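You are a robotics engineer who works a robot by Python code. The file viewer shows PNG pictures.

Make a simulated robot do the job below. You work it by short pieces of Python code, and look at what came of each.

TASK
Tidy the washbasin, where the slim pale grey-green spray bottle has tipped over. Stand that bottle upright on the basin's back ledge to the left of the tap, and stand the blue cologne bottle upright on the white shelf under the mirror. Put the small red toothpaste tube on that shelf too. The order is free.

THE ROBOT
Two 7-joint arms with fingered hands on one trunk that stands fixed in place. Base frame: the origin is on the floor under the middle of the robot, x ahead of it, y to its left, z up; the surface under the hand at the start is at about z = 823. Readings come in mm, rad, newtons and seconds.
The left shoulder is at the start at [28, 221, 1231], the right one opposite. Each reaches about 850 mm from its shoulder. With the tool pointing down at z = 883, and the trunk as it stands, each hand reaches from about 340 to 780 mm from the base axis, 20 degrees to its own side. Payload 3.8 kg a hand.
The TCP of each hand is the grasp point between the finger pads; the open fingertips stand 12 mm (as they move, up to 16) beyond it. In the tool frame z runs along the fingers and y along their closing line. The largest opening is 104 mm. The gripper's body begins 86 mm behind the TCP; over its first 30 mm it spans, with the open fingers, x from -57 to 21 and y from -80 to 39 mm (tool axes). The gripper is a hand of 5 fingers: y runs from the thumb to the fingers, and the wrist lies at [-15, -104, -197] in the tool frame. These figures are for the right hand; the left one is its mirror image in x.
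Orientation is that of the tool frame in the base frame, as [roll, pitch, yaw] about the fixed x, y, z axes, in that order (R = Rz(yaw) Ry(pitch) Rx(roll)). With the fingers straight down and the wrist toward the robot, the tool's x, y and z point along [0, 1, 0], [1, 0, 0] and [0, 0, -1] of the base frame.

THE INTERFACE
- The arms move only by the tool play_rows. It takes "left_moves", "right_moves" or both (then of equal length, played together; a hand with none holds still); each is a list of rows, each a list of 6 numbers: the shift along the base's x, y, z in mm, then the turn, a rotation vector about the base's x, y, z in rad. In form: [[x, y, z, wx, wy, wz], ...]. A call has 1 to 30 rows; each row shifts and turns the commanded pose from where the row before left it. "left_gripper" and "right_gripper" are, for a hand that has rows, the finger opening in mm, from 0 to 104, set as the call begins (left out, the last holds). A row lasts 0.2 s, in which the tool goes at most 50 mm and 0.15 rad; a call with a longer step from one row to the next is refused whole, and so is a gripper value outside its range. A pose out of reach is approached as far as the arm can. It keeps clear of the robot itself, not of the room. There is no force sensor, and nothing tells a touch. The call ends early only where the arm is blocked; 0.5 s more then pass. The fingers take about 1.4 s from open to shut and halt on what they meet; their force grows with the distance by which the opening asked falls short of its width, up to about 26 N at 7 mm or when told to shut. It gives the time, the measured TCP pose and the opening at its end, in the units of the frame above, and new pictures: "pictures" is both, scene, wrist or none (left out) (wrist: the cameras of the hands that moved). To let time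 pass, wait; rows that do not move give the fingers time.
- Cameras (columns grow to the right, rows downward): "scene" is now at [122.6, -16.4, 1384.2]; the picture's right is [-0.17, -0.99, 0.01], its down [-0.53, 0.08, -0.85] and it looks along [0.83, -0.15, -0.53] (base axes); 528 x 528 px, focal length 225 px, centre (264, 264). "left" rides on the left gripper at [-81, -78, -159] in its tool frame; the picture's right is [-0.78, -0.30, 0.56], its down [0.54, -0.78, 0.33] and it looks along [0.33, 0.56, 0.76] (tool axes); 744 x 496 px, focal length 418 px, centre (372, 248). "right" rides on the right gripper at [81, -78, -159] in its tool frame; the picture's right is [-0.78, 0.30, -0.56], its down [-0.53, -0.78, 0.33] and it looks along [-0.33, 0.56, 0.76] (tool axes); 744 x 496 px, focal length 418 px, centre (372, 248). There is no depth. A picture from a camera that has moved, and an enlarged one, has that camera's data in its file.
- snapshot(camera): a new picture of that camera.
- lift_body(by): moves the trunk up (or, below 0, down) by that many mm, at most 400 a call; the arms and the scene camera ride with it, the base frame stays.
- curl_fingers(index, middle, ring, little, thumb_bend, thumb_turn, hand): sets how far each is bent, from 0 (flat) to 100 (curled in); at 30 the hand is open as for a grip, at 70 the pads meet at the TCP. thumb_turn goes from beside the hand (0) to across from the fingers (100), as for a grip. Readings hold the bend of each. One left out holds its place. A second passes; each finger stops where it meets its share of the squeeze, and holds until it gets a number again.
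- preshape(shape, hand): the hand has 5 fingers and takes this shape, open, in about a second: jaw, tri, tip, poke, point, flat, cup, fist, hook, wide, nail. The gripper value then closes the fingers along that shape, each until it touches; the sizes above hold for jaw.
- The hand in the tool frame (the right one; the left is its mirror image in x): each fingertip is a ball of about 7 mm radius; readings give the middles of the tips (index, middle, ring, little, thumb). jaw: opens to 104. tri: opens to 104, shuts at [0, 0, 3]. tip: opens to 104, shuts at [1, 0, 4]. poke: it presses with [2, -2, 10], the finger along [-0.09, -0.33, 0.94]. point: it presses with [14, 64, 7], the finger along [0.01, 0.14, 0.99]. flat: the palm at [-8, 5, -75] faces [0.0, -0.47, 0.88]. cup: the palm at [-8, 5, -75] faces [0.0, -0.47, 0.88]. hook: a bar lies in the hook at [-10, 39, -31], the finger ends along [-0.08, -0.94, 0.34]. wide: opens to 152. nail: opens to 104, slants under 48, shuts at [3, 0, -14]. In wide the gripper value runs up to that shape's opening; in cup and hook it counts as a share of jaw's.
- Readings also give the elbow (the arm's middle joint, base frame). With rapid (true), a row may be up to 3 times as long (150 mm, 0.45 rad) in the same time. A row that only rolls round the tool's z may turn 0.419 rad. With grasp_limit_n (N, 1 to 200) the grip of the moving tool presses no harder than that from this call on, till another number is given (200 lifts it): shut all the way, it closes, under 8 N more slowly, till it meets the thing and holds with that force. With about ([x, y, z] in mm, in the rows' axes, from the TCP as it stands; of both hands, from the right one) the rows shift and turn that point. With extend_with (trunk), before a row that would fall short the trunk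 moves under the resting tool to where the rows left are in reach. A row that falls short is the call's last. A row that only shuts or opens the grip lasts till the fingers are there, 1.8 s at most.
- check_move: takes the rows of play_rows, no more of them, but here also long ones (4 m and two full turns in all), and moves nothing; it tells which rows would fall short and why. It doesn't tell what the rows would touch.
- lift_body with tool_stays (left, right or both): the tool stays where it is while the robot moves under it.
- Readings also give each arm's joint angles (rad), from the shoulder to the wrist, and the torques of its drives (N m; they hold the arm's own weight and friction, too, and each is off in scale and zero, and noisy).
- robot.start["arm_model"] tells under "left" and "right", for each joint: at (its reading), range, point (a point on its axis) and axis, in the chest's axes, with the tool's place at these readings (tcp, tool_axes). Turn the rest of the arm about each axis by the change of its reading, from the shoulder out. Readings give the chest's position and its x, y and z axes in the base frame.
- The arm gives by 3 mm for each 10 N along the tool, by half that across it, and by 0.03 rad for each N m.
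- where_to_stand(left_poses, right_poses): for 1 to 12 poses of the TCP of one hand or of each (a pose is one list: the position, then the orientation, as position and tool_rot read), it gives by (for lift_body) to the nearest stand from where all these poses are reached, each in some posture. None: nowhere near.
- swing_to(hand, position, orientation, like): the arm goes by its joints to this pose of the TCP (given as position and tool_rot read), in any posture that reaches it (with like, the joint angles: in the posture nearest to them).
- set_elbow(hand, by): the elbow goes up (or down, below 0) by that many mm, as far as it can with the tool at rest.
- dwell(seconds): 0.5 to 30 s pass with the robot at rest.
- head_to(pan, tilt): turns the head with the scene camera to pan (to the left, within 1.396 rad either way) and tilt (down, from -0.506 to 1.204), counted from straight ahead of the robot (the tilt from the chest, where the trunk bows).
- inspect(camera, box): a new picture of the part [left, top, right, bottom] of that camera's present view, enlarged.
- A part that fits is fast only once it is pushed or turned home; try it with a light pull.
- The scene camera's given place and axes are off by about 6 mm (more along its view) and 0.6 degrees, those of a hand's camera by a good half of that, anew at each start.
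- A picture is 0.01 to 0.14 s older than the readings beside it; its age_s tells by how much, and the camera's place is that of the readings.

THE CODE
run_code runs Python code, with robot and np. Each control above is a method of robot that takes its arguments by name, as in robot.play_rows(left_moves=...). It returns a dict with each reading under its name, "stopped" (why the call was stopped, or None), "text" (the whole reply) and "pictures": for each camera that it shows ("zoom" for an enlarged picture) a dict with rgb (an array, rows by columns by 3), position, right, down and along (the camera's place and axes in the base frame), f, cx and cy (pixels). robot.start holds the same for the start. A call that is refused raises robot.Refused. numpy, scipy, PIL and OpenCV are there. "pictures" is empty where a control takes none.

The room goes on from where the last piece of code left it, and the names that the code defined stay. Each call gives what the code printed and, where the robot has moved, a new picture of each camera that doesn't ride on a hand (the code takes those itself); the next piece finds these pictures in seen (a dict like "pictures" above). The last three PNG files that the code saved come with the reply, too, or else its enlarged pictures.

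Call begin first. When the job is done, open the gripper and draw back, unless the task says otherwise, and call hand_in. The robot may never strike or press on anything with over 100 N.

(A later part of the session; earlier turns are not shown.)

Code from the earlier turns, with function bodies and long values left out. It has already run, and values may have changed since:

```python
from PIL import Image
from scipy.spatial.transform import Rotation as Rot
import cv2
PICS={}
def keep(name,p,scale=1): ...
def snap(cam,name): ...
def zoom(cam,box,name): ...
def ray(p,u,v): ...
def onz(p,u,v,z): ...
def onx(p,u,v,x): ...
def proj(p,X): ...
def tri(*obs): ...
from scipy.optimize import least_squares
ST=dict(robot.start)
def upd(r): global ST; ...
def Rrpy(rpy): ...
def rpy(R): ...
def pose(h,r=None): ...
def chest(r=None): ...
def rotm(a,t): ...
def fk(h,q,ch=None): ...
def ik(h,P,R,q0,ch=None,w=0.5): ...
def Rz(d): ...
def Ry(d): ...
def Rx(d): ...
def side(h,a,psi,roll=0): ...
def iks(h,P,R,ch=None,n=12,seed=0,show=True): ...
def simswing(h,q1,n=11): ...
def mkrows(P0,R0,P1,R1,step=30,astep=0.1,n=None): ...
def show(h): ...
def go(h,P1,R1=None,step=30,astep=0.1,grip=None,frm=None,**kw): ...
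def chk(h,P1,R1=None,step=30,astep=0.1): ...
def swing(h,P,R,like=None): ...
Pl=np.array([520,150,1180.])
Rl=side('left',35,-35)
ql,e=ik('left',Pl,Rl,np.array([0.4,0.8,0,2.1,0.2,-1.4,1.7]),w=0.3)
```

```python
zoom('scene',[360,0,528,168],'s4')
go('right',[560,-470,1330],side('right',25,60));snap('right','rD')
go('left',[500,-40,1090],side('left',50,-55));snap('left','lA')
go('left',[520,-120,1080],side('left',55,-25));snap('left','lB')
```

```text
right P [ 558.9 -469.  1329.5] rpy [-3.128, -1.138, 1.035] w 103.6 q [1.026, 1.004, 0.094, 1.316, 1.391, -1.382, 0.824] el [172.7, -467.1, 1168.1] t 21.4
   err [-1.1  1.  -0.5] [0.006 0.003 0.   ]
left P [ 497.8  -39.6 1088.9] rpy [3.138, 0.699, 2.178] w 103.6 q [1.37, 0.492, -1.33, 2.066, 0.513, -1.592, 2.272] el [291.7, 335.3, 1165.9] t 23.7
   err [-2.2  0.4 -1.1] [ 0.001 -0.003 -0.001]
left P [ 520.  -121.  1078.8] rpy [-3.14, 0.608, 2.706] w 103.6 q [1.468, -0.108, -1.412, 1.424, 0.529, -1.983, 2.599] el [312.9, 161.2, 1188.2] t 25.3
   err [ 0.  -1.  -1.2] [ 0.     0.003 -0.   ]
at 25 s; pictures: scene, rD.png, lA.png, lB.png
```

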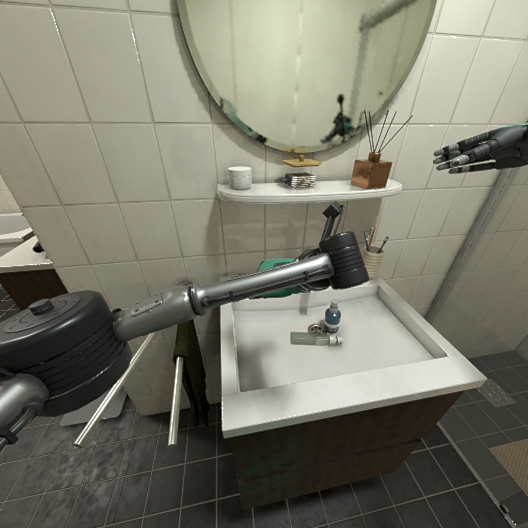

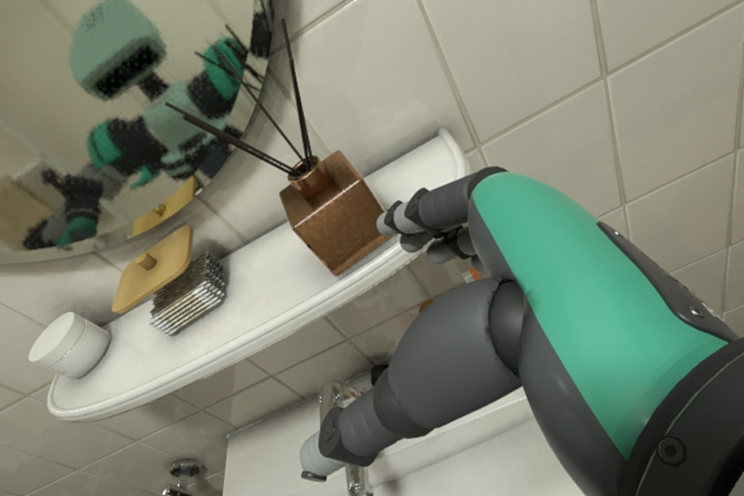

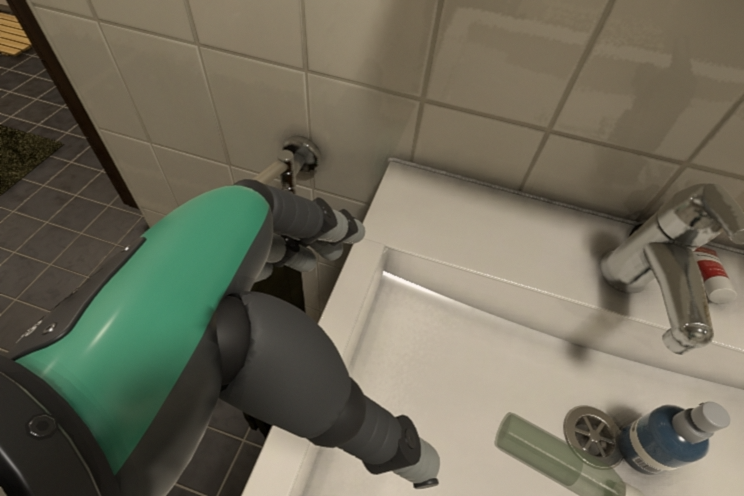

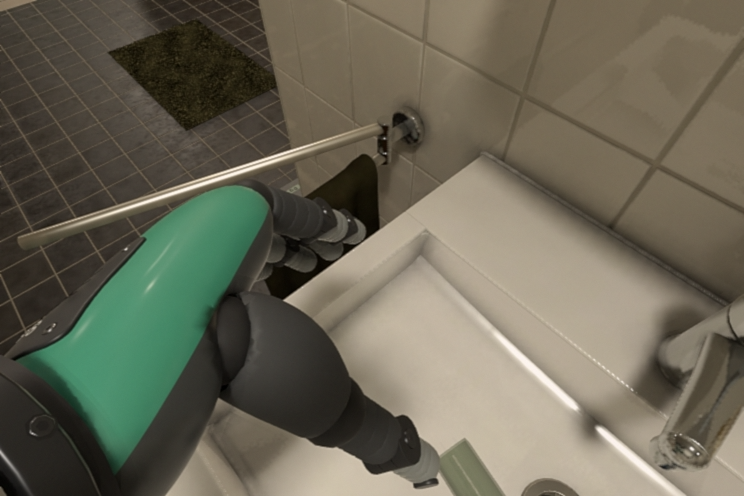

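```python
OBS={
'bluecap':[('s1',264,287),('r1',298,316),('l1',684,257),('rA',207,393),('rB',241,356),('lA',716,414)],
'drain':[('s1',194,405),('r1',212,334),('l1',628,337),('rA',222,451),('rB',250,443),('lA',594,437)],
'greenbot':[('s1',84,437),('r1',58,290),('l1',536,419),('lA',503,429),('lB',451,449)],
'tubecap':[('s1',241,192),('r1',452,207),('l1',610,96),('r4',414,215),('rA',262,256),('rB',201,230),('lA',723,296)],
'crimpR':[('r1',502,155),('l1',565,37),('r4',368,140),('rA',270,211),('rB',178,194)],
'crimpL':[('r1',470,133),('l1',529,59),('r4',326,175),('rA',245,219),('rB',153,211)],
'soaptop':[('s1',337,26),('r1',624,163),('r3',306,164),('rA',278,113),('rB',188,47)],
'BL':[('s2',35,471),('l1',171,284),('r0',91,56),('l2',503,347),('lA',390,159),('lB',485,153),('rD',228,435)],
'innerBL':[('s0',232,299),('l1',266,373),('r0',50,120),('lA',385,246),('lB',426,229),('l2',485,444)],
'innerBR':[('s1',442,220),('r1',590,367),('rB',358,170),('rA',422,252)],
'jartop':[('s2',84,212),('l1',96,42),('rC',26,428),('rD',51,336)],
'knob':[('s2',233,180),('l0',543,7),('rC',172,292),('rD',142,259)],
'dFLb':[('s2',393,261),('r2',515,336),('rC',388,264),('rD',336,275)],
'dFLt':[('s2',402,197),('r2',586,278),('rD',294,227)],
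'dBLt':[('s2',360,190),('r2',595,192),('rC',320,202),('rD',279,193)],
'dFRt':[('s2',452,195),('r2',678,334),('rD',361,178),('rC',413,173)],
'lever':[('s1',188,99),('r1',357,121),('l1',542,135),('r4',194,280),('rB',28,233)],
't1':[('lA',423,100),('lB',424,41),('l2',470,251)],
't2':[('lA',549,130),('lB',523,95),('l2',565,323)],
't3':[('lA',686,164),('lB',655,165),('l2',673,405)],
't4':[('r4',146,133),('rA',158,172),('r2',298,290)],
}
for k,o in OBS.items(): print(k,tri(*o))
```

```text
bluecap (array([ 596. , -314.3,  933.1]), [5.5, 4.0, 8.6, 3.8, 3.5, 0.7])
drain (array([ 592.9, -274.2,  816. ]), [6.3, 4.8, 7.1, 1.9, 2.1, 1.2])
greenbot (array([ 563.3, -175.2,  830.6]), [5.0, 4.1, 6.4, 1.0, 1.8])
tubecap (array([ 755.6, -371.3,  901.7]), [6.0, 4.3, 8.6, 2.7, 2.3, 3.0, 1.3])
crimpR (array([ 838. , -387.2,  889.2]), [4.7, 9.7, 1.2, 2.3, 2.4])
crimpL (array([ 838.5, -354.1,  889. ]), [4.1, 8.7, 0.8, 2.5, 2.9])
soaptop (array([ 779. , -446.5, 1052.4]), [4.1, 2.4, 2.0, 2.0, 0.5])
BL (array([849.3,  30. , 882.3]), [3.4, 10.0, 7.0, 3.6, 0.9, 0.4, 7.8])
innerBL (array([700.8,  -7.2, 886.3]), [6.0, 7.5, 6.0, 1.5, 2.0, 0.6])
innerBR (array([ 702.9, -546.3,  886.2]), [3.1, 3.9, 1.6, 3.9])
jartop (array([ 795.8,  -61.7, 1277.8]), [4.6, 5.4, 1.8, 5.4])
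knob (array([ 785.2, -234.4, 1308.2]), [3.5, 7.5, 3.1, 3.5])
dFLb (array([ 711.2, -411.4, 1234. ]), [6.6, 2.4, 0.9, 3.5])
dFLt (array([ 714.6, -410.8, 1299.3]), [1.9, 1.2, 1.9])
dBLt (array([ 778.2, -396.1, 1298.9]), [2.4, 2.1, 1.9, 2.8])
dFRt (array([ 724.7, -476.9, 1300.5]), [3.9, 2.3, 2.9, 1.4])
lever (array([ 684.6, -275. , 1045.4]), [3.3, 3.4, 8.8, 1.8, 3.1])
t1 (array([ 776.7,   74. , 1034.3]), [81.3, 12.4, 70.8])
t2 (array([ 761.5,  -47. , 1044.4]), [78.0, 8.3, 71.1])
t3 (array([ 746.5, -158.1, 1054.5]), [70.0, 4.8, 65.9])
t4 (array([ 848.4, -295.4,  990.1]), [2.3, 0.8, 3.1])
at 25 s; pictures: none, as the robot has not moved
```

```python
OBS['t1']=[('lA',305,69),('lB',424,41),('l2',470,251)]
OBS['t2']=[('lA',423,100),('lB',523,95),('l2',565,323)]
OBS['t3']=[('lA',549,130),('lB',655,165),('l2',673,405),('r3',82,346),('rA',27,214)]
OBS['t4']=[('r4',146,133),('rA',158,172),('r2',298,290),('lA',686,164)]
for k in ['t1','t2','t3','t4']: print(k,tri(*OBS[k]))
CAL={c:np.zeros(6) for c in 'srl'}
def corr(p,c,cal=None):
    x=(cal or CAL)[c]
    A=np.array([p['right'],p['down'],p['along']],float).T
    U,_,Vt=np.linalg.svd(A);A=U@Vt
    B=A@Rot.from_rotvec(x[3:]).as_matrix()
    return dict(p,position=np.array(p['position'])+A@x[:3],right=B[:,0],down=B[:,1],along=B[:,2])
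def BA(OBS):
    keys=list(OBS);X0=np.array([tri(*OBS[k])[0] for k in keys])
    def f(v,pr=False):
        cal={c:v[6*i:6*i+6]*np.array([1,1,1,.001,.001,.001]) for i,c in enumerate('srl')}
        X=v[18:].reshape(-1,3);res=[];cache={}
        for k,x in zip(keys,X):
            for n,u,w in OBS[k]:
                if n not in cache: cache[n]=corr(PICS[n],n[0],cal)
                p=cache[n];e=(proj(p,x)-[u,w])
                s=np.hypot(1.2,p['f']*0.002)
                res+=list(e/s)
                if pr and np.linalg.norm(e/s)>2.2: print('  big',k,n,e.round(1))
        for i,c in enumerate('srl'):
            sg=np.array([6,6,9,10,10,10.])*(1 if c=='s' else .6)
            res+=list(v[6*i:6*i+6]/sg)
        return np.array(res)
    s=least_squares(f,np.r_[np.zeros(18),X0.ravel()],loss='soft_l1')
    f(s.x,True)
    print('rms',np.sqrt(np.mean(s.fun**2)))
    cov=np.linalg.inv(s.jac.T@s.jac);sd=np.sqrt(np.diag(cov))
    for i,c in enumerate('srl'):
        CAL[c]=s.x[6*i:6*i+6]*np.array([1,1,1,.001,.001,.001]);print(c,s.x[6*i:6*i+6].round(1),sd[6*i:6*i+6].round(1))
    return {k:x for k,x in zip(keys,s.x[18:].reshape(-1,3))},dict(zip(keys,sd[18:].reshape(-1,3)))
PT,SD=BA(OBS)
for k in PT: print(k,PT[k].round(1),SD[k].round(1))
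```

```text
t1 (array([842.7, 146.8, 987.7]), [1.0, 0.6, 1.0])
t2 (array([844.7,   1.7, 985. ]), [0.6, 0.5, 0.4])
t3 (array([ 849.6, -145.4,  984.3]), [0.9, 3.5, 2.3, 2.0, 3.9])
t4 (array([ 853.1, -294.4,  984.8]), [1.6, 2.3, 4.0, 3.2])
  big BL rD [0.5 3.5]
  big innerBR rA [-0.7 -4.6]
  big jartop rD [2.6 2.1]
  big dFLb s2 [-3.2 -1.8]
rms 0.5979053470119928
s [-0.9 -2.9 -0.3  6.5 -3.7  2.9] [3.5 4.9 2.4 6.  4.7 3.4]
r [-0.3  2.9 -4.3  7.6 -3.1 -2.1] [1.5 1.5 1.7 2.5 2.5 2.5]
l [ 0.8  0.2 -6.5  7.9 -0.1 -4.4] [1.6 1.8 1.6 2.8 2.2 2.2]
bluecap [ 594.3 -313.   941.3] [1.1 1.  2. ]
drain [ 591.6 -273.2  825.3] [1.4 1.  2.8]
greenbot [ 561.9 -174.9  843.1] [1.6 1.1 3.9]
tubecap [ 753.1 -369.1  910.6] [1.9 1.1 2.2]
crimpR [ 835.1 -385.5  897.2] [3.3 1.2 3.3]
crimpL [ 835.  -352.5  897.2] [3.1 1.1 3.2]
soaptop [ 778.2 -442.8 1057. ] [2.5 1.3 1.9]
BL [847.5  29.9 891.2] [3.2 1.6 3. ]
innerBL [700.2  -6.7 892.9] [2.1 1.2 2.9]
innerBR [ 703.6 -542.8  891.4] [3.3 2.5 4. ]
jartop [ 792.2  -62.7 1283.7] [2.4 1.5 2.2]
knob [ 782.2 -234.4 1314.5] [1.9 1.2 1.6]
dFLb [ 710.9 -408.3 1237.4] [2.6 1.2 2.3]
dFLt [ 713.3 -408.2 1302.5] [2.3 1.2 1.5]
dBLt [ 776.9 -393.4 1302.8] [2.7 1.2 1.6]
dFRt [ 724.3 -474.5 1303.9] [2.5 1.3 1.5]
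lever [ 682.  -273.2 1051.9] [1.9 1.  2.3]
t1 [843.5 148.3 994.8] [4.9 2.5 3.2]
t2 [846.3   2.2 991.5] [3.4 1.3 2.5]
t3 [ 846.9 -144.6  991.6] [2.1 1.  1.5]
t4 [ 847.6 -291.4  993.1] [2.4 1.1 1.8]
at 25 s; pictures: none, as the robot has not moved
```

```python
def C(n): return corr(PICS[n],n[0])
def ctri(*obs): return tri(*[(C(n),u,v) for n,u,v in obs])
def tips(h,r=None):
    P,R=pose(h,r);return np.array((r or ST)[h+'_fingertips'])@R.T+P
def draw(n,pts=(),rad=None,lines=(),out=None,col=(255,0,0),cal=True,scale=1):
    p=C(n) if cal else PICS[n];im=np.ascontiguousarray(p['rgb']).copy()
    if scale!=1: im=cv2.resize(im,None,fx=scale,fy=scale,interpolation=cv2.INTER_CUBIC)
    for X in pts:
        u=proj(p,X)*scale;z=(np.array(X)-p['position'])@p['along']
        cv2.circle(im,(int(u[0]*16),int(u[1]*16)),int(16*(scale*rad*p['f']/z if rad else 2)),col,1,cv2.LINE_AA,4)
    for L in lines:
        U=np.array([proj(p,X)*scale for X in L])
        cv2.polylines(im,[(U*16).astype(np.int32)],False,col,1,cv2.LINE_AA,4)
    Image.fromarray(im).save((out or n+'_d')+'.png')
go('left',[520,150,1150],side('left',35,-35))
zoom('left',[230,170,480,496],'lf');zoom('right',[264,170,514,496],'rf');zoom('scene',[420,120,528,228],'sf')
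draw('lf',tips('left'),7);draw('rf',tips('right'),7);draw('sf',tips('right'),7)
```

```text
left P [ 520.6  150.1 1147.9] rpy [-3.139, 0.959, 2.534] w 103.6 q [1.436, 1.059, -1.293, 2.335, 0.501, -1.482, 2.534] el [194.6, 462.3, 1205.9] t 27.8
   err [ 0.6  0.1 -2.1] [-0.001  0.002  0.001]
at 28 s; pictures: scene, lf_d.png, rf_d.png, sf_d.png
```

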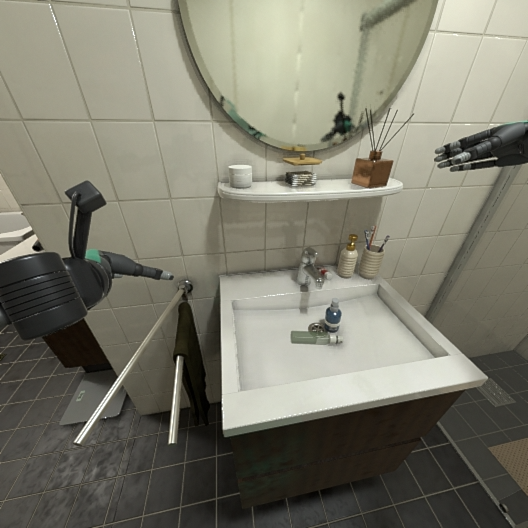

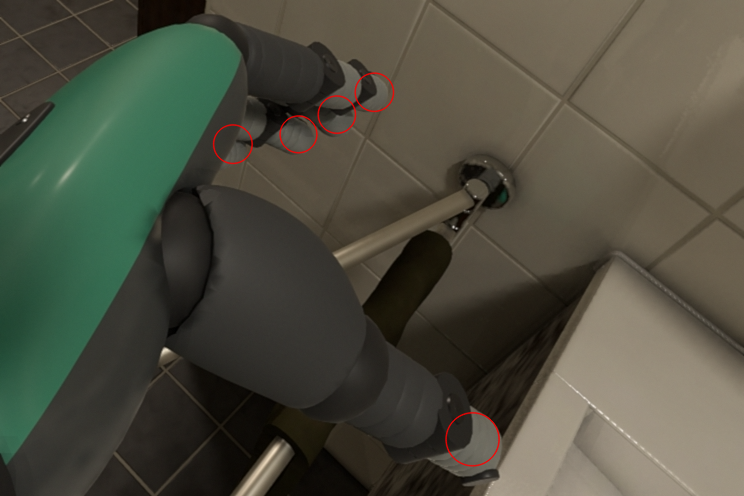

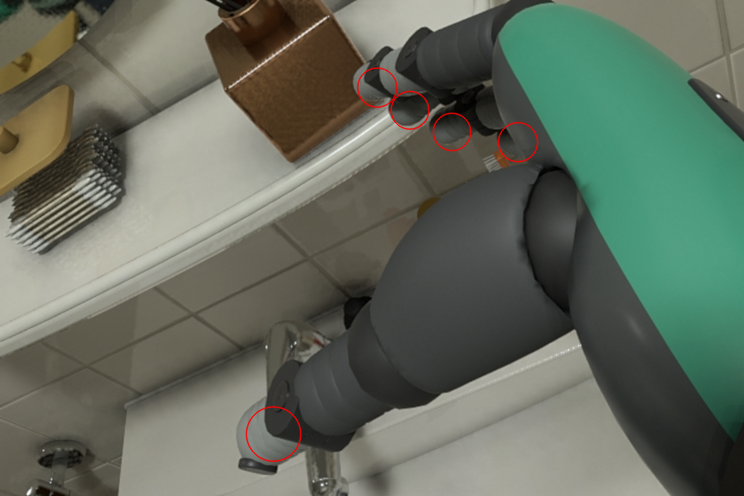

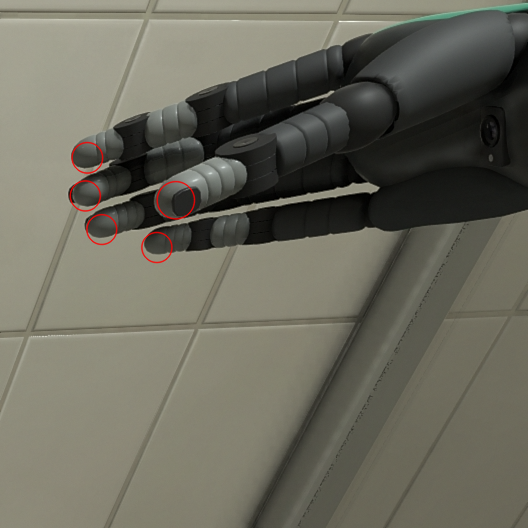

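```python
TL=tips('left');TR=tips('right')
KNOWN=[('sf',TR[0],88,152),('sf',TR[1],84,191),('sf',TR[2],100,224),('sf',TR[3],158,240),('sf',TR[4],175,200),
('rf',TR[0],372,83),('rf',TR[1],407,107),('rf',TR[2],450,130),('rf',TR[4],266,434),
('lf',TL[0],374,91),('lf',TL[1],338,117),('lf',TL[2],297,135),('lf',TL[4],472,445)]
def BA(OBS):
    keys=list(OBS);X0=np.array([tri(*OBS[k])[0] for k in keys])
    def f(v,pr=False):
        cal={c:v[6*i:6*i+6]*np.array([1,1,1,.001,.001,.001]) for i,c in enumerate('srl')}
        X=v[18:].reshape(-1,3);res=[];cache={}
        def g(n):
            if n not in cache: cache[n]=corr(PICS[n],n[0],cal)
            return cache[n]
        for k,x in zip(keys,X):
            for n,u,w in OBS[k]:
                p=g(n);e=(proj(p,x)-[u,w]);s=np.hypot(1.2,p['f']*0.002);res+=list(e/s)
                if pr and np.linalg.norm(e/s)>2.2: print('  big',k,n,e.round(1))
        for n,x,u,w in KNOWN:
            p=g(n);e=(proj(p,x)-[u,w]);res+=list(e/3.5)
            if pr: print(n,e.round(1),end=' ')
        for i,c in enumerate('srl'):
            sg=np.array([6,6,9,10,10,10.])*(1 if c=='s' else .6)
            res+=list(v[6*i:6*i+6]/sg)
        return np.array(res)
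    s=least_squares(f,np.r_[np.zeros(18),X0.ravel()],loss='soft_l1')
    f(s.x,True)
    print('rms',np.sqrt(np.mean(s.fun**2)))
    cov=np.linalg.inv(s.jac.T@s.jac);sd=np.sqrt(np.diag(cov))
    for i,c in enumerate('srl'):
        CAL[c]=s.x[6*i:6*i+6]*np.array([1,1,1,.001,.001,.001]);print(c,s.x[6*i:6*i+6].round(1),sd[6*i:6*i+6].round(1))
    return {k:x for k,x in zip(keys,s.x[18:].reshape(-1,3))},dict(zip(keys,sd[18:].reshape(-1,3)))
PT,SD=BA(OBS)
for k in PT: print(k,PT[k].round(1),SD[k].round(1))
def circ(c,r,ax=(0,0,1),n=32):
    ax=np.array(ax,float);ax/=np.linalg.norm(ax);a=np.cross(ax,[0.3,0.5,0.81]);a/=np.linalg.norm(a);b=np.cross(ax,a)
    t=np.linspace(0,2*np.pi,n+1);return np.array(c,float)+r*(np.outer(np.cos(t),a)+np.outer(np.sin(t),b))
b=PT['bluecap']
L=[circ(b,10),circ([b[0],b[1],826],23),circ([b[0],b[1],892],23)]
print(ctri(('s1',297,446),('r1',234,431),('rA',277,489)),ctri(('s1',244,443),('r1',191,400),('l1',694,371),('rA',229,492)))
gb=PT['greenbot'];gt=ctri(('s1',297,446),('r1',234,431))[0]
L+=[circ(gb,16,gt-gb),circ(gt,10,gt-gb),circ(gb+(gt-gb)*.66,16,gt-gb)]
draw('s1',lines=L,scale=1.5);draw('rA',lines=L,scale=1.5);draw('lA',lines=L,scale=1.5)
```

```text
big BL rD [0.7 3.8]
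  big innerBR rA [-0.6 -4.4]
  big jartop rD [2.8 2. ]
  big dFLb s2 [-3.2 -2.2]
sf [-1.3  1.7] sf [0.7 0.9] sf [1.3 1.5] sf [-1.5  3.4] sf [ 0.4 -4.2] rf [2.3 2.1] rf [0.3 0.9] rf [-0.3 -0.3] rf [ 2.1 -0.5] lf [-0.1  1.6] lf [-1.7 -1.9] lf [ 0.8 -0. ] lf [ 1.3 -3.1] rms 0.599967193548432
s [-0.4 -2.7  0.   6.  -4.5  4.9] [3.1 3.8 1.6 4.7 4.2 3. ]
r [ 1.4  3.7 -2.8  8.2 -6.  -1.8] [0.8 0.8 1.2 1.7 1.7 2.1]
l [ 0.6 -0.3 -5.5  7.5  0.5 -3.1] [0.8 1.  1.3 2.2 1.6 1.9]
bluecap [ 594.7 -313.3  939.6] [1.1 0.7 1.7]
drain [ 591.9 -273.3  823.6] [1.3 0.8 2.5]
greenbot [ 562.1 -174.6  842. ] [1.5 1.  3.7]
tubecap [ 753.2 -369.2  909.5] [1.9 0.9 2.1]
crimpR [ 834.8 -385.4  896.6] [3.2 1.1 3.3]
crimpL [ 834.9 -352.5  896.5] [3.1 1.  3.1]
soaptop [ 778.4 -443.3 1055.7] [2.5 1.1 1.7]
BL [847.1  29.8 891.4] [3.2 1.4 3. ]
innerBL [700.5  -6.4 892.6] [2.  1.  2.8]
innerBR [ 703.7 -543.   889.9] [3.2 2.3 3.8]
jartop [ 792.   -63.  1283.1] [2.3 1.3 1.9]
knob [ 782.1 -234.6 1313.7] [1.9 1.1 1.3]
dFLb [ 710.8 -408.6 1236.6] [2.5 1.  2.2]
dFLt [ 713.  -408.8 1301.6] [2.1 1.  1.3]
dBLt [ 776.7 -393.9 1301.9] [2.6 1.1 1.5]
dFRt [ 724.  -474.9 1302.9] [2.2 1.1 1.4]
lever [ 682.7 -273.6 1049.9] [1.8 0.7 1.9]
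t1 [844.3 148.2 994.2] [4.6 2.5 3.1]
t2 [846.7   2.2 991. ] [3.3 1.2 2.5]
t3 [ 847.2 -144.5  990.9] [1.9 0.9 1.4]
t4 [ 847.7 -291.5  992.3] [2.4 0.9 1.7]
(array([ 532.5, -327.5,  836.4]), [1.7, 2.6, 1.2]) (array([ 539.3, -287.8,  842.7]), [2.8, 2.5, 0.9, 4.3])
at 28 s; pictures: s1_d.png, rA_d.png, lA_d.png
```

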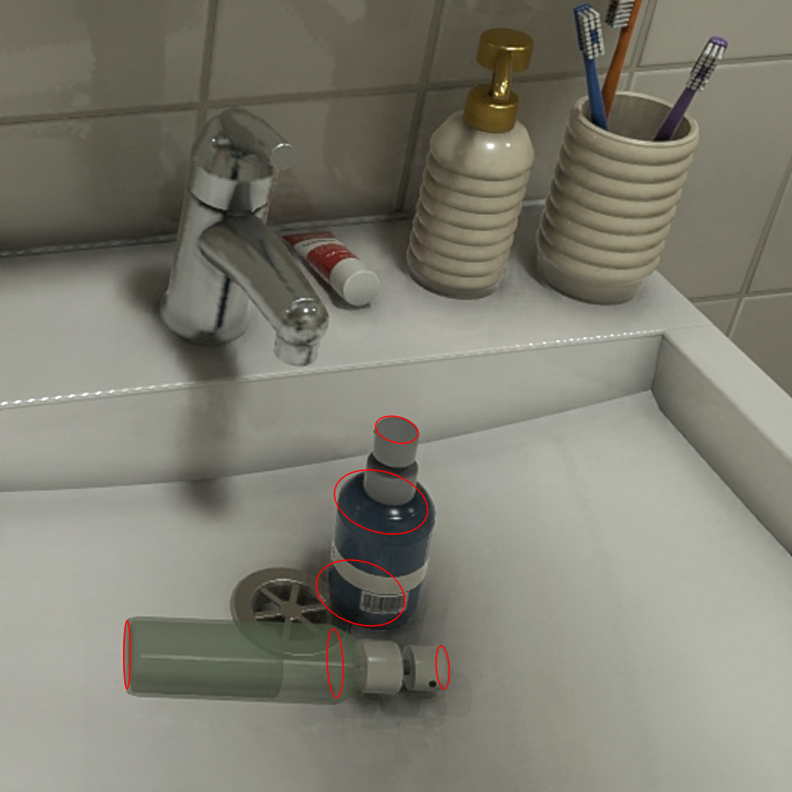

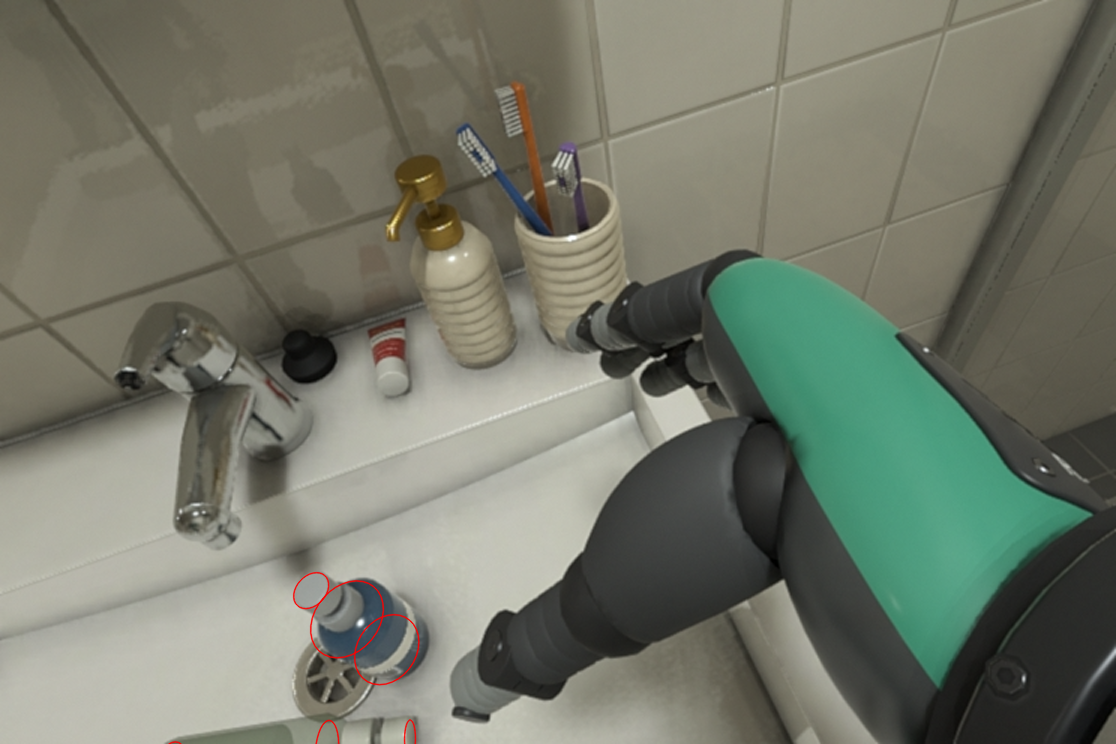

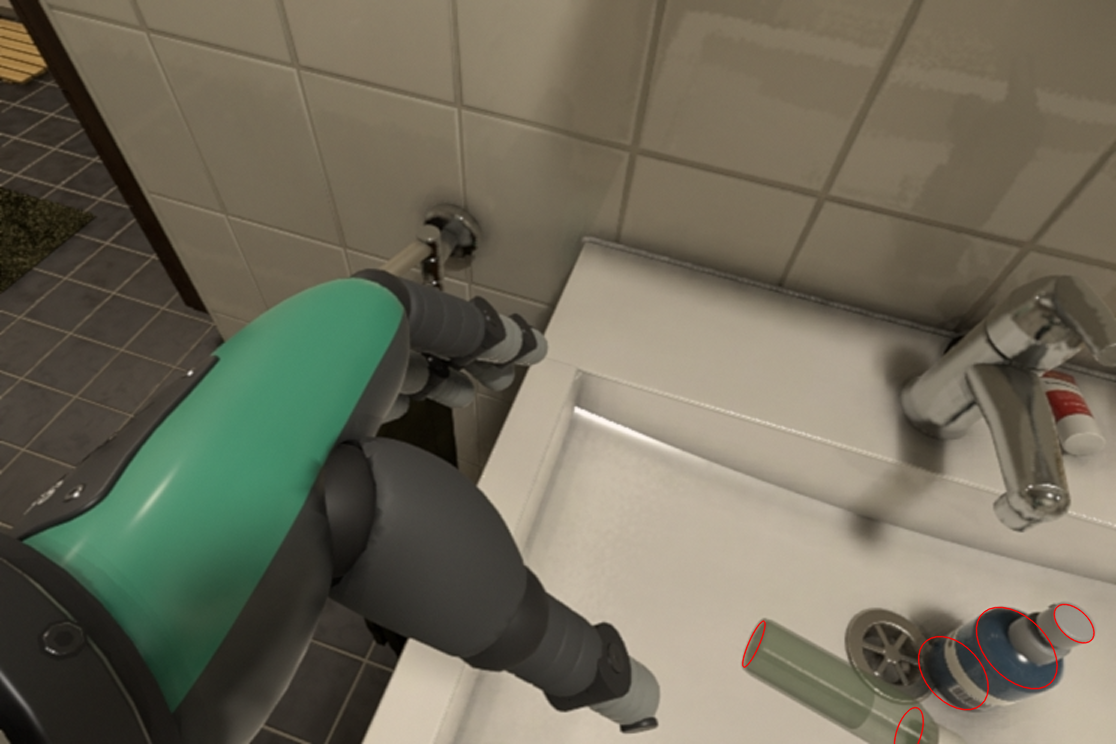

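```python
def ortho(n,z,xr,yr,s=2,grid=50):
    p=C(n);xs=np.arange(xr[1],xr[0],-1/s);ys=np.arange(yr[1],yr[0],-1/s)
    Y,X=np.meshgrid(ys,xs);D=np.stack([X,Y,np.full_like(X,z)],-1)-p['position']
    zz=D@p['along'];u=p['cx']+p['f']*(D@p['right'])/zz;v=p['cy']+p['f']*(D@p['down'])/zz
    im=cv2.remap(np.ascontiguousarray(p['rgb']),(u-.5).astype(np.float32),(v-.5).astype(np.float32),cv2.INTER_CUBIC)
    for x in range(int(np.ceil(xr[0]/grid))*grid,int(xr[1]),grid):
        r=int((xr[1]-x)*s);im[r,::4]=(255,255,0);cv2.putText(im,str(x),(2,r-2),0,.4,(255,0,0))
    for y in range(int(np.ceil(yr[0]/grid))*grid,int(yr[1]),grid):
        c=min(int((yr[1]-y)*s),im.shape[1]-1);im[::4,c]=(255,255,0);cv2.putText(im,str(y),(c+2,10),0,.4,(255,0,0))
    return im
Image.fromarray(np.vstack([ortho(n,1236,(640,870),(-580,20),1.6) for n in ['rC','rD','l0']])).save('o1.png')
Image.fromarray(np.vstack([ortho(n,892,(660,870),(-590,50),1.6) for n in ['rA','rB','lA']])).save('o2.png')
```

```text
at 28 s; pictures: o1.png, o2.png
```

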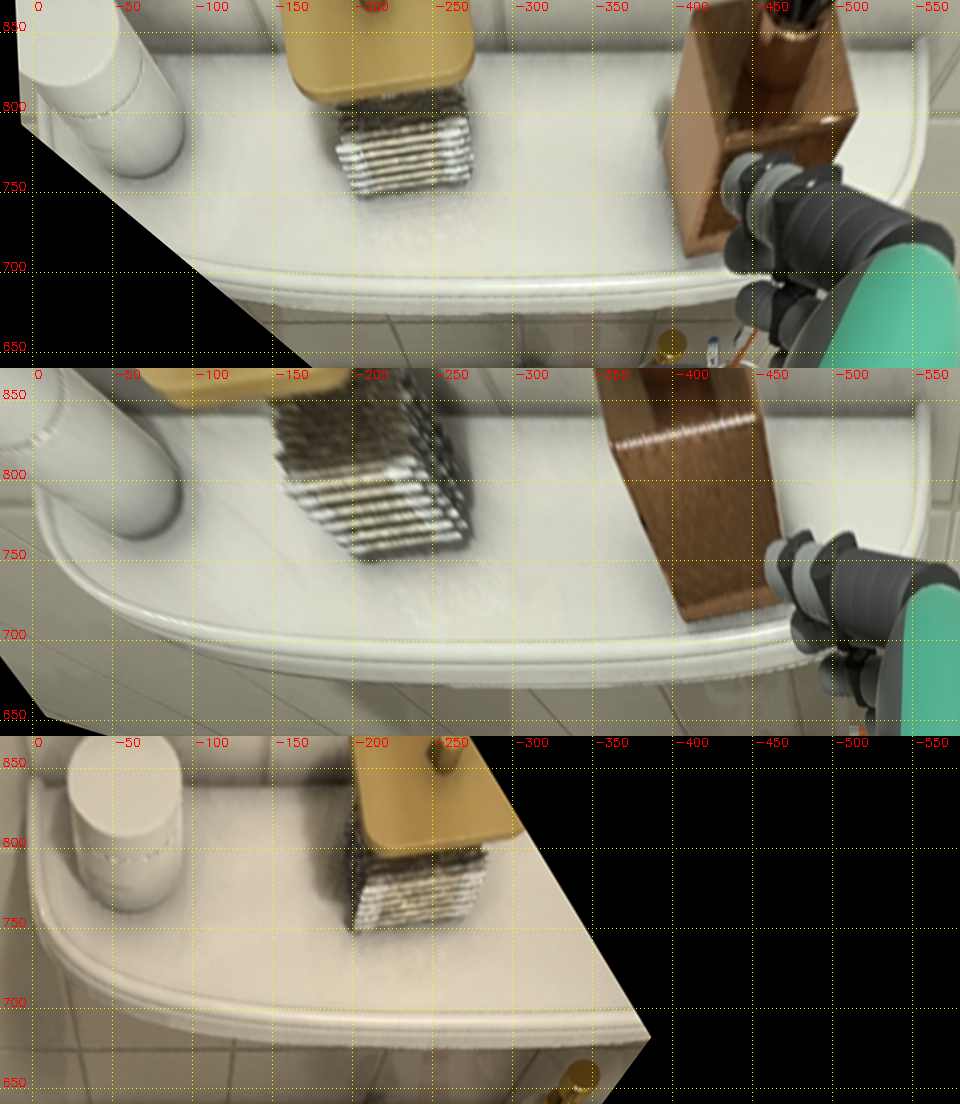

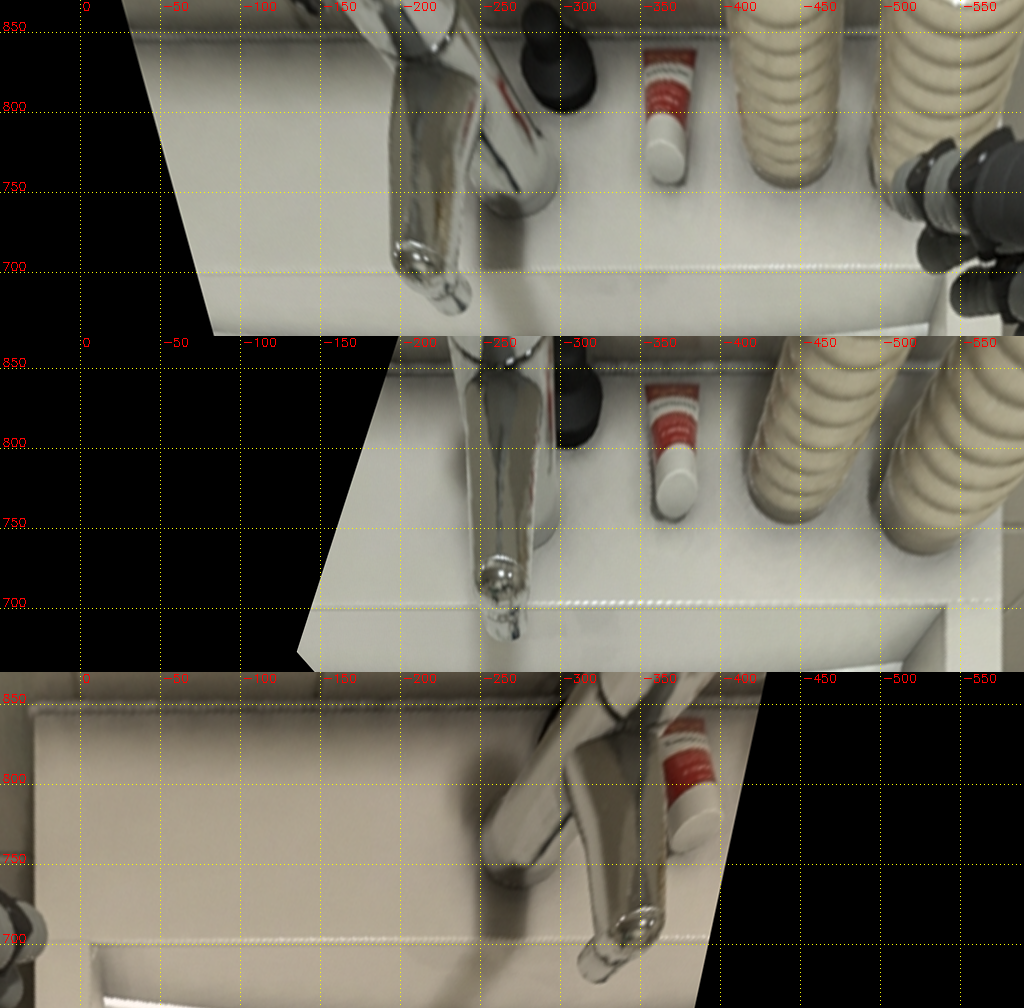

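```python
def grip(h,w,n=1,**kw):
    r=upd(robot.play_rows(**{h+'_moves':[[0]*6]*n,h+'_gripper':w},**kw))
    print(h,ST[h+'_shape'],'w',ST[h+'_gripper_width'],'bend',ST[h+'_bend'],'\n   tips',ST[h+'_fingertips']);return r
go('right',[520,-380,1150],side('right',35,30))
for sh in ['jaw','tri','tip','nail']:
    upd(robot.preshape(shape=sh,hand='right'))
    for w in [70,46,24]:
        grip('right',w)
    zoom('right',[264,150,584,470],'sh_'+sh)
Image.fromarray(np.vstack([np.hstack([PICS['sh_'+a]['rgb'] for a in b]) for b in [['jaw','tri'],['tip','nail']]])).save('shapes.png')
```

```text
right P [ 519.3 -380.2 1150.5] rpy [-3.139, -0.959, 0.523] w 103.6 q [0.155, 0.84, 0.326, 2.218, 0.565, -1.319, 1.623] el [71.9, -445.0, 1045.4] t 29.8
   err [-0.7 -0.2  0.5] [0.001 0.002 0.002]
right jaw w 71.9 bend [43.0, 43.0, 43.0, 43.0, 42.0, 99.0] 
   tips [[6.3, 41.8, 4.0], [-11.0, 42.1, 4.1], [-27.5, 41.9, 0.0], [-43.5, 44.9, -13.4], [-0.9, -42.5, 3.0]]
right jaw w 45.2 bend [53.0, 52.0, 52.0, 52.0, 53.0, 100.0] 
   tips [[6.0, 29.8, 4.6], [-11.4, 29.7, 3.9], [-27.4, 30.9, -0.4], [-43.0, 32.6, -12.3], [0.1, -30.9, 3.2]]
right jaw w 24.2 bend [61.0, 61.0, 61.0, 60.0, 60.0, 100.0] 
   tips [[6.1, 19.0, 4.2], [-11.5, 18.5, 4.3], [-27.2, 18.8, -0.5], [-43.1, 21.8, -11.9], [0.0, -19.0, 3.6]]
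right tri w 69.7 bend [42.0, 42.0, 95.0, 96.0, 44.0, 99.0] 
   tips [[8.1, 42.9, 3.8], [-9.1, 44.0, 3.4], [-24.0, -6.7, -55.2], [-37.7, -8.5, -60.9], [0.2, -43.6, 3.2]]
right tri w 44.2 bend [53.0, 52.0, 95.0, 96.0, 54.0, 100.0] 
   tips [[7.9, 28.9, 3.5], [-9.0, 29.9, 3.0], [-24.7, -7.9, -55.0], [-36.1, -8.7, -62.1], [0.3, -28.8, 3.2]]
right tri w 22.4 bend [63.0, 62.0, 96.0, 97.0, 62.0, 100.0] 
   tips [[8.8, 17.1, 2.8], [-9.0, 17.9, 3.0], [-25.4, -7.2, -56.3], [-36.2, -7.3, -62.2], [-0.6, -16.7, 2.1]]
right tip w 71.3 bend [43.0, 93.0, 95.0, 96.0, 43.0, 100.0] 
   tips [[0.2, 42.4, 3.8], [-9.3, -3.2, -46.9], [-25.1, -7.7, -55.6], [-36.2, -7.3, -62.2], [0.1, -43.2, 3.0]]
right tip w 45.3 bend [52.0, 93.0, 95.0, 96.0, 52.0, 100.0] 
   tips [[-0.3, 30.0, 4.5], [-9.3, -3.2, -46.9], [-25.1, -7.7, -55.6], [-36.2, -7.3, -62.2], [0.2, -30.0, 2.7]]
right tip w 19.6 bend [61.0, 93.0, 95.0, 96.0, 62.0, 100.0] 
   tips [[0.4, 18.0, 4.7], [-9.3, -3.2, -46.9], [-25.1, -7.7, -55.6], [-36.2, -7.3, -62.2], [-0.3, -19.7, 2.6]]
right nail w 70.8 bend [44.0, 93.0, 95.0, 96.0, 44.0, 100.0] 
   tips [[0.3, 41.1, 2.2], [-9.3, -3.2, -46.9], [-25.1, -7.7, -55.6], [-36.2, -7.3, -62.2], [-2.2, -42.1, 1.8]]
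right nail w 43.1 bend [62.0, 93.0, 95.0, 96.0, 39.0, 100.0] 
   tips [[0.9, 28.6, -13.3], [-9.3, -3.2, -46.9], [-25.1, -7.7, -55.6], [-36.2, -7.3, -62.2], [0.9, -30.6, -13.6]]
right nail w 23.7 bend [71.0, 93.0, 95.0, 96.0, 50.0, 100.0] 
   tips [[2.0, 19.1, -13.9], [-9.3, -3.2, -46.9], [-24.8, -7.0, -55.9], [-37.5, -8.2, -61.8], [1.7, -20.1, -15.1]]
at 50 s; pictures: scene, sh_tip.png, sh_nail.png, shapes.png
```

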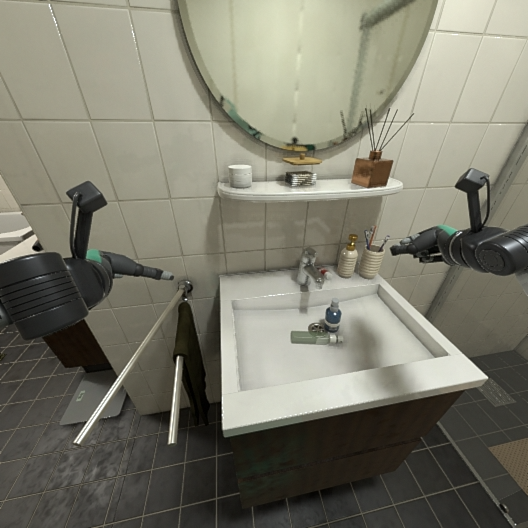

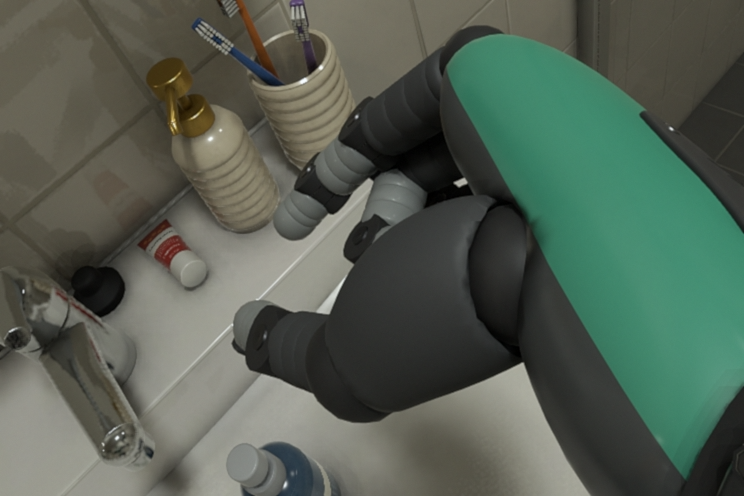

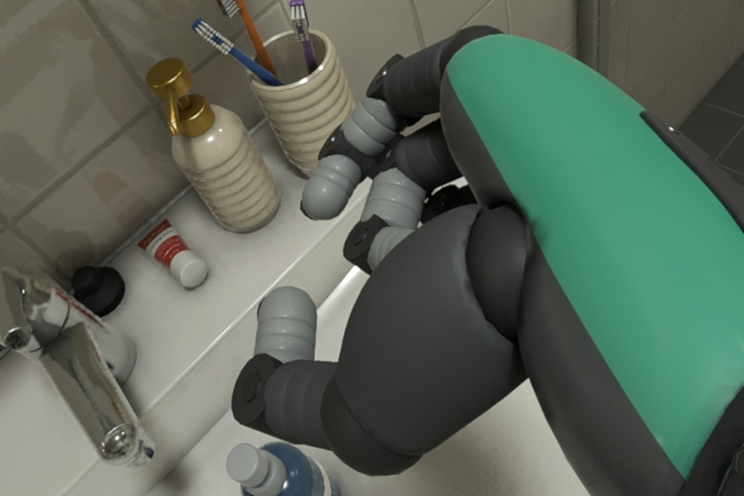

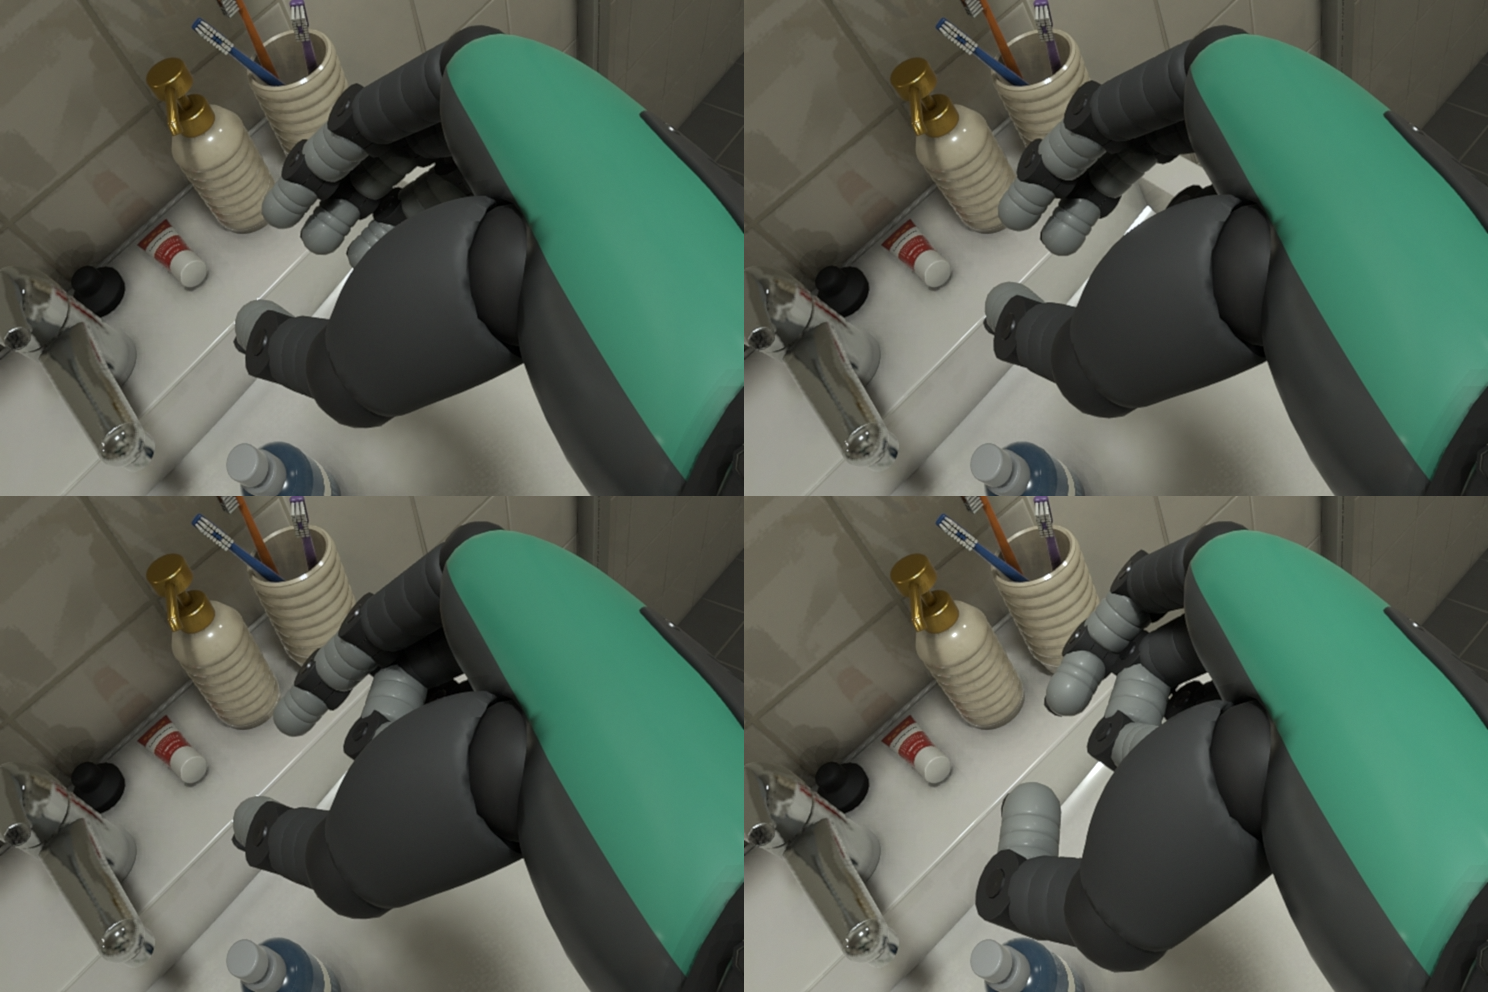

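```python
upd(robot.preshape(shape='tri',hand='right'));grip('right',90)
Rb=side('right',33,28)
Gb=np.array([596,-316,876.])
go('right',Gb-Rb[:,2]*90+[0,0,70],Rb)
go('right',Gb-Rb[:,2]*90+[0,0,10],Rb,step=20)
snap('right','rE');zoom('right',[180,170,450,400],'rE2');zoom('scene',[280,270,380,370],'sE')
```

```text
right tri w 92.7 bend [37.0, 36.0, 95.0, 96.0, 33.0, 98.0] 
   tips [[8.5, 49.9, 5.3], [-9.3, 51.9, 3.4], [-24.5, -6.4, -55.2], [-36.5, -8.0, -62.2], [-1.1, -50.8, 4.1]]
right P [ 530.2 -350.6  996.7] rpy [-3.139, -0.998, 0.49] w 89.1 q [-0.099, 0.571, 0.161, 2.14, 0.155, -0.942, 1.7] el [16.7, -378.7, 989.0] t 54.1
   err [0.8 0.8 1.7] [ 0.003 -0.002  0.003]
right P [ 530.1 -350.1  936.2] rpy [3.141, -0.998, 0.493] w 89.1 q [-0.15, 0.506, 0.119, 2.028, 0.061, -0.775, 1.717] el [2.4, -367.9, 977.0] t 55.1
   err [0.7 1.3 1.2] [ 0.001 -0.003  0.004]
at 55 s; pictures: scene, rE.png, rE2.png, sE.png
```

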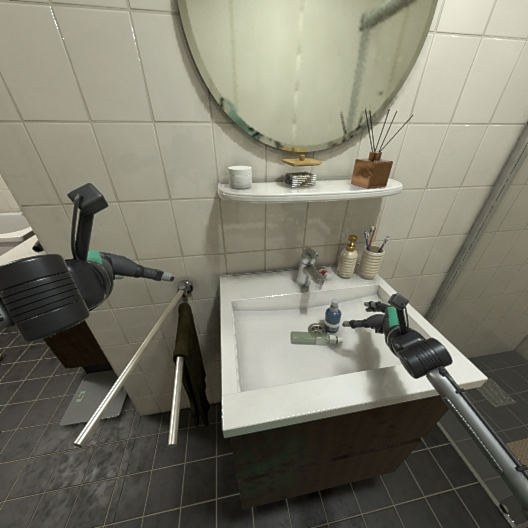

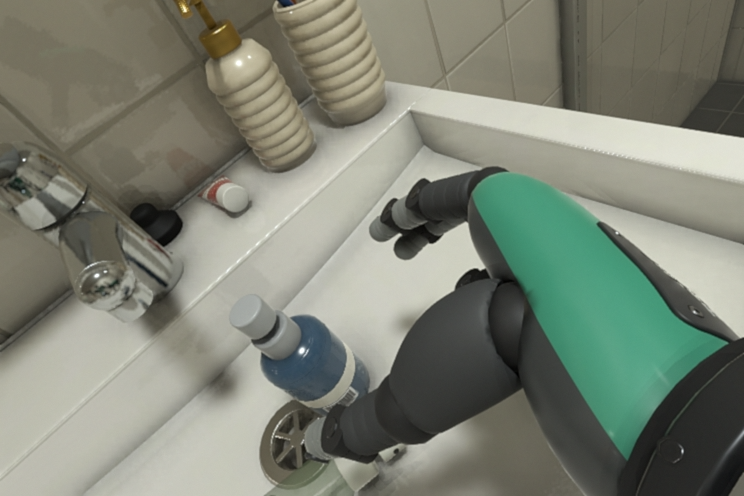

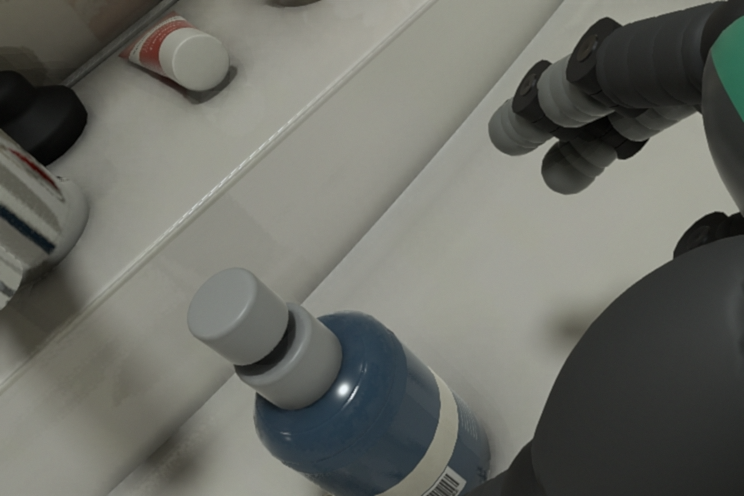

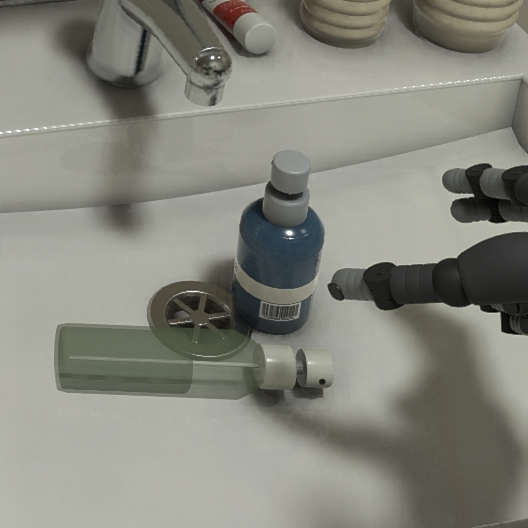

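```python
def raydist(o,d,c,a):
    n=np.cross(d,a);return abs((c-o)@n)/np.linalg.norm(n)
def fitcyl(edges,top,c0,a0,r0,fixr=False):
    # c = top point; a = axis; edges: silhouettes
    a0=np.array(a0,float);a0/=np.linalg.norm(a0);e1=np.cross(a0,[.3,.5,.81]);e1/=np.linalg.norm(e1);e2=np.cross(a0,e1)
    E=[ray(C(n),u,v) for n,u,v in edges];T=[ray(C(n),u,v) for n,u,v in top]
    def f(x):
        c=x[:3];a=a0+x[3]*e1+x[4]*e2;a/=np.linalg.norm(a)
        res=[raydist(o,d,c,a)-x[5] for o,d in E]
        for o,d in T: res+=list(np.cross(c-o,d))
        res+=[(x[5]-r0)*(10 if fixr else .01)]+list((c-c0)*.01)+[x[3]*.5,x[4]*.5]
        return res
    s=least_squares(f,np.r_[c0,0,0,r0]);x=s.x;a=a0+x[3]*e1+x[4]*e2;a/=np.linalg.norm(a)
    print('c',x[:3].round(1),'a',a.round(3),'r',round(x[5],1),'res',s.fun[:len(E)].round(1),np.abs(s.fun[len(E):len(E)+3*len(T)]).round(1))
    return x[:3],a,x[5]
cb,ab,rb=fitcyl([('sE',238,240),('sE',233,290),('sE',324,245),('sE',315,305),('rE2',402,342),('rE2',478,421),('rE2',272,453),('rE2',328,494),('rB',289,359),('rB',306,386),('rB',241,394),('rB',268,418),('lA',660,407),('lA',630,425),('lA',690,461),('lA',655,473),('rA',250,389),('rA',275,406),('rA',222,438),('rA',247,451)],
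 [('sE',291,162),('rE2',222,303),('rA',207,393),('rB',241,356),('lA',716,414)],PT['bluecap'],[0,0,1],23)
L=[circ(cb,10,ab)]+[circ(cb-ab*d,rb,ab) for d in [50,80,115]]
draw('sE',lines=L,scale=1.5);draw('rE2',lines=L)
print(ctri(('sE',259,38),('rE2',201,62),('r4',414,215),('rA',262,256)))
```

```text
c [ 594.8 -313.8  939.1] a [0.003 0.057 0.998] r 23.2 res [ 0.  -0.8  1.9  2.9  0.2 -0.6  0.5  1.4  0.9 -2.4 -3.3 -1.1  0.7  0.4 -1.2 -1.9 -0.9  1.2  1.   0.9] [0.2 0.4 0.1 0.6 1.2 0.8 0.7 0.3 0.2 0.3 0.4 0.2 0.3 0.9 0.6]
(array([ 755.7, -369.2,  906.3]), [0.6, 0.4, 1.1, 0.5])
at 55 s; pictures: sE_d.png, rE2_d.png
```

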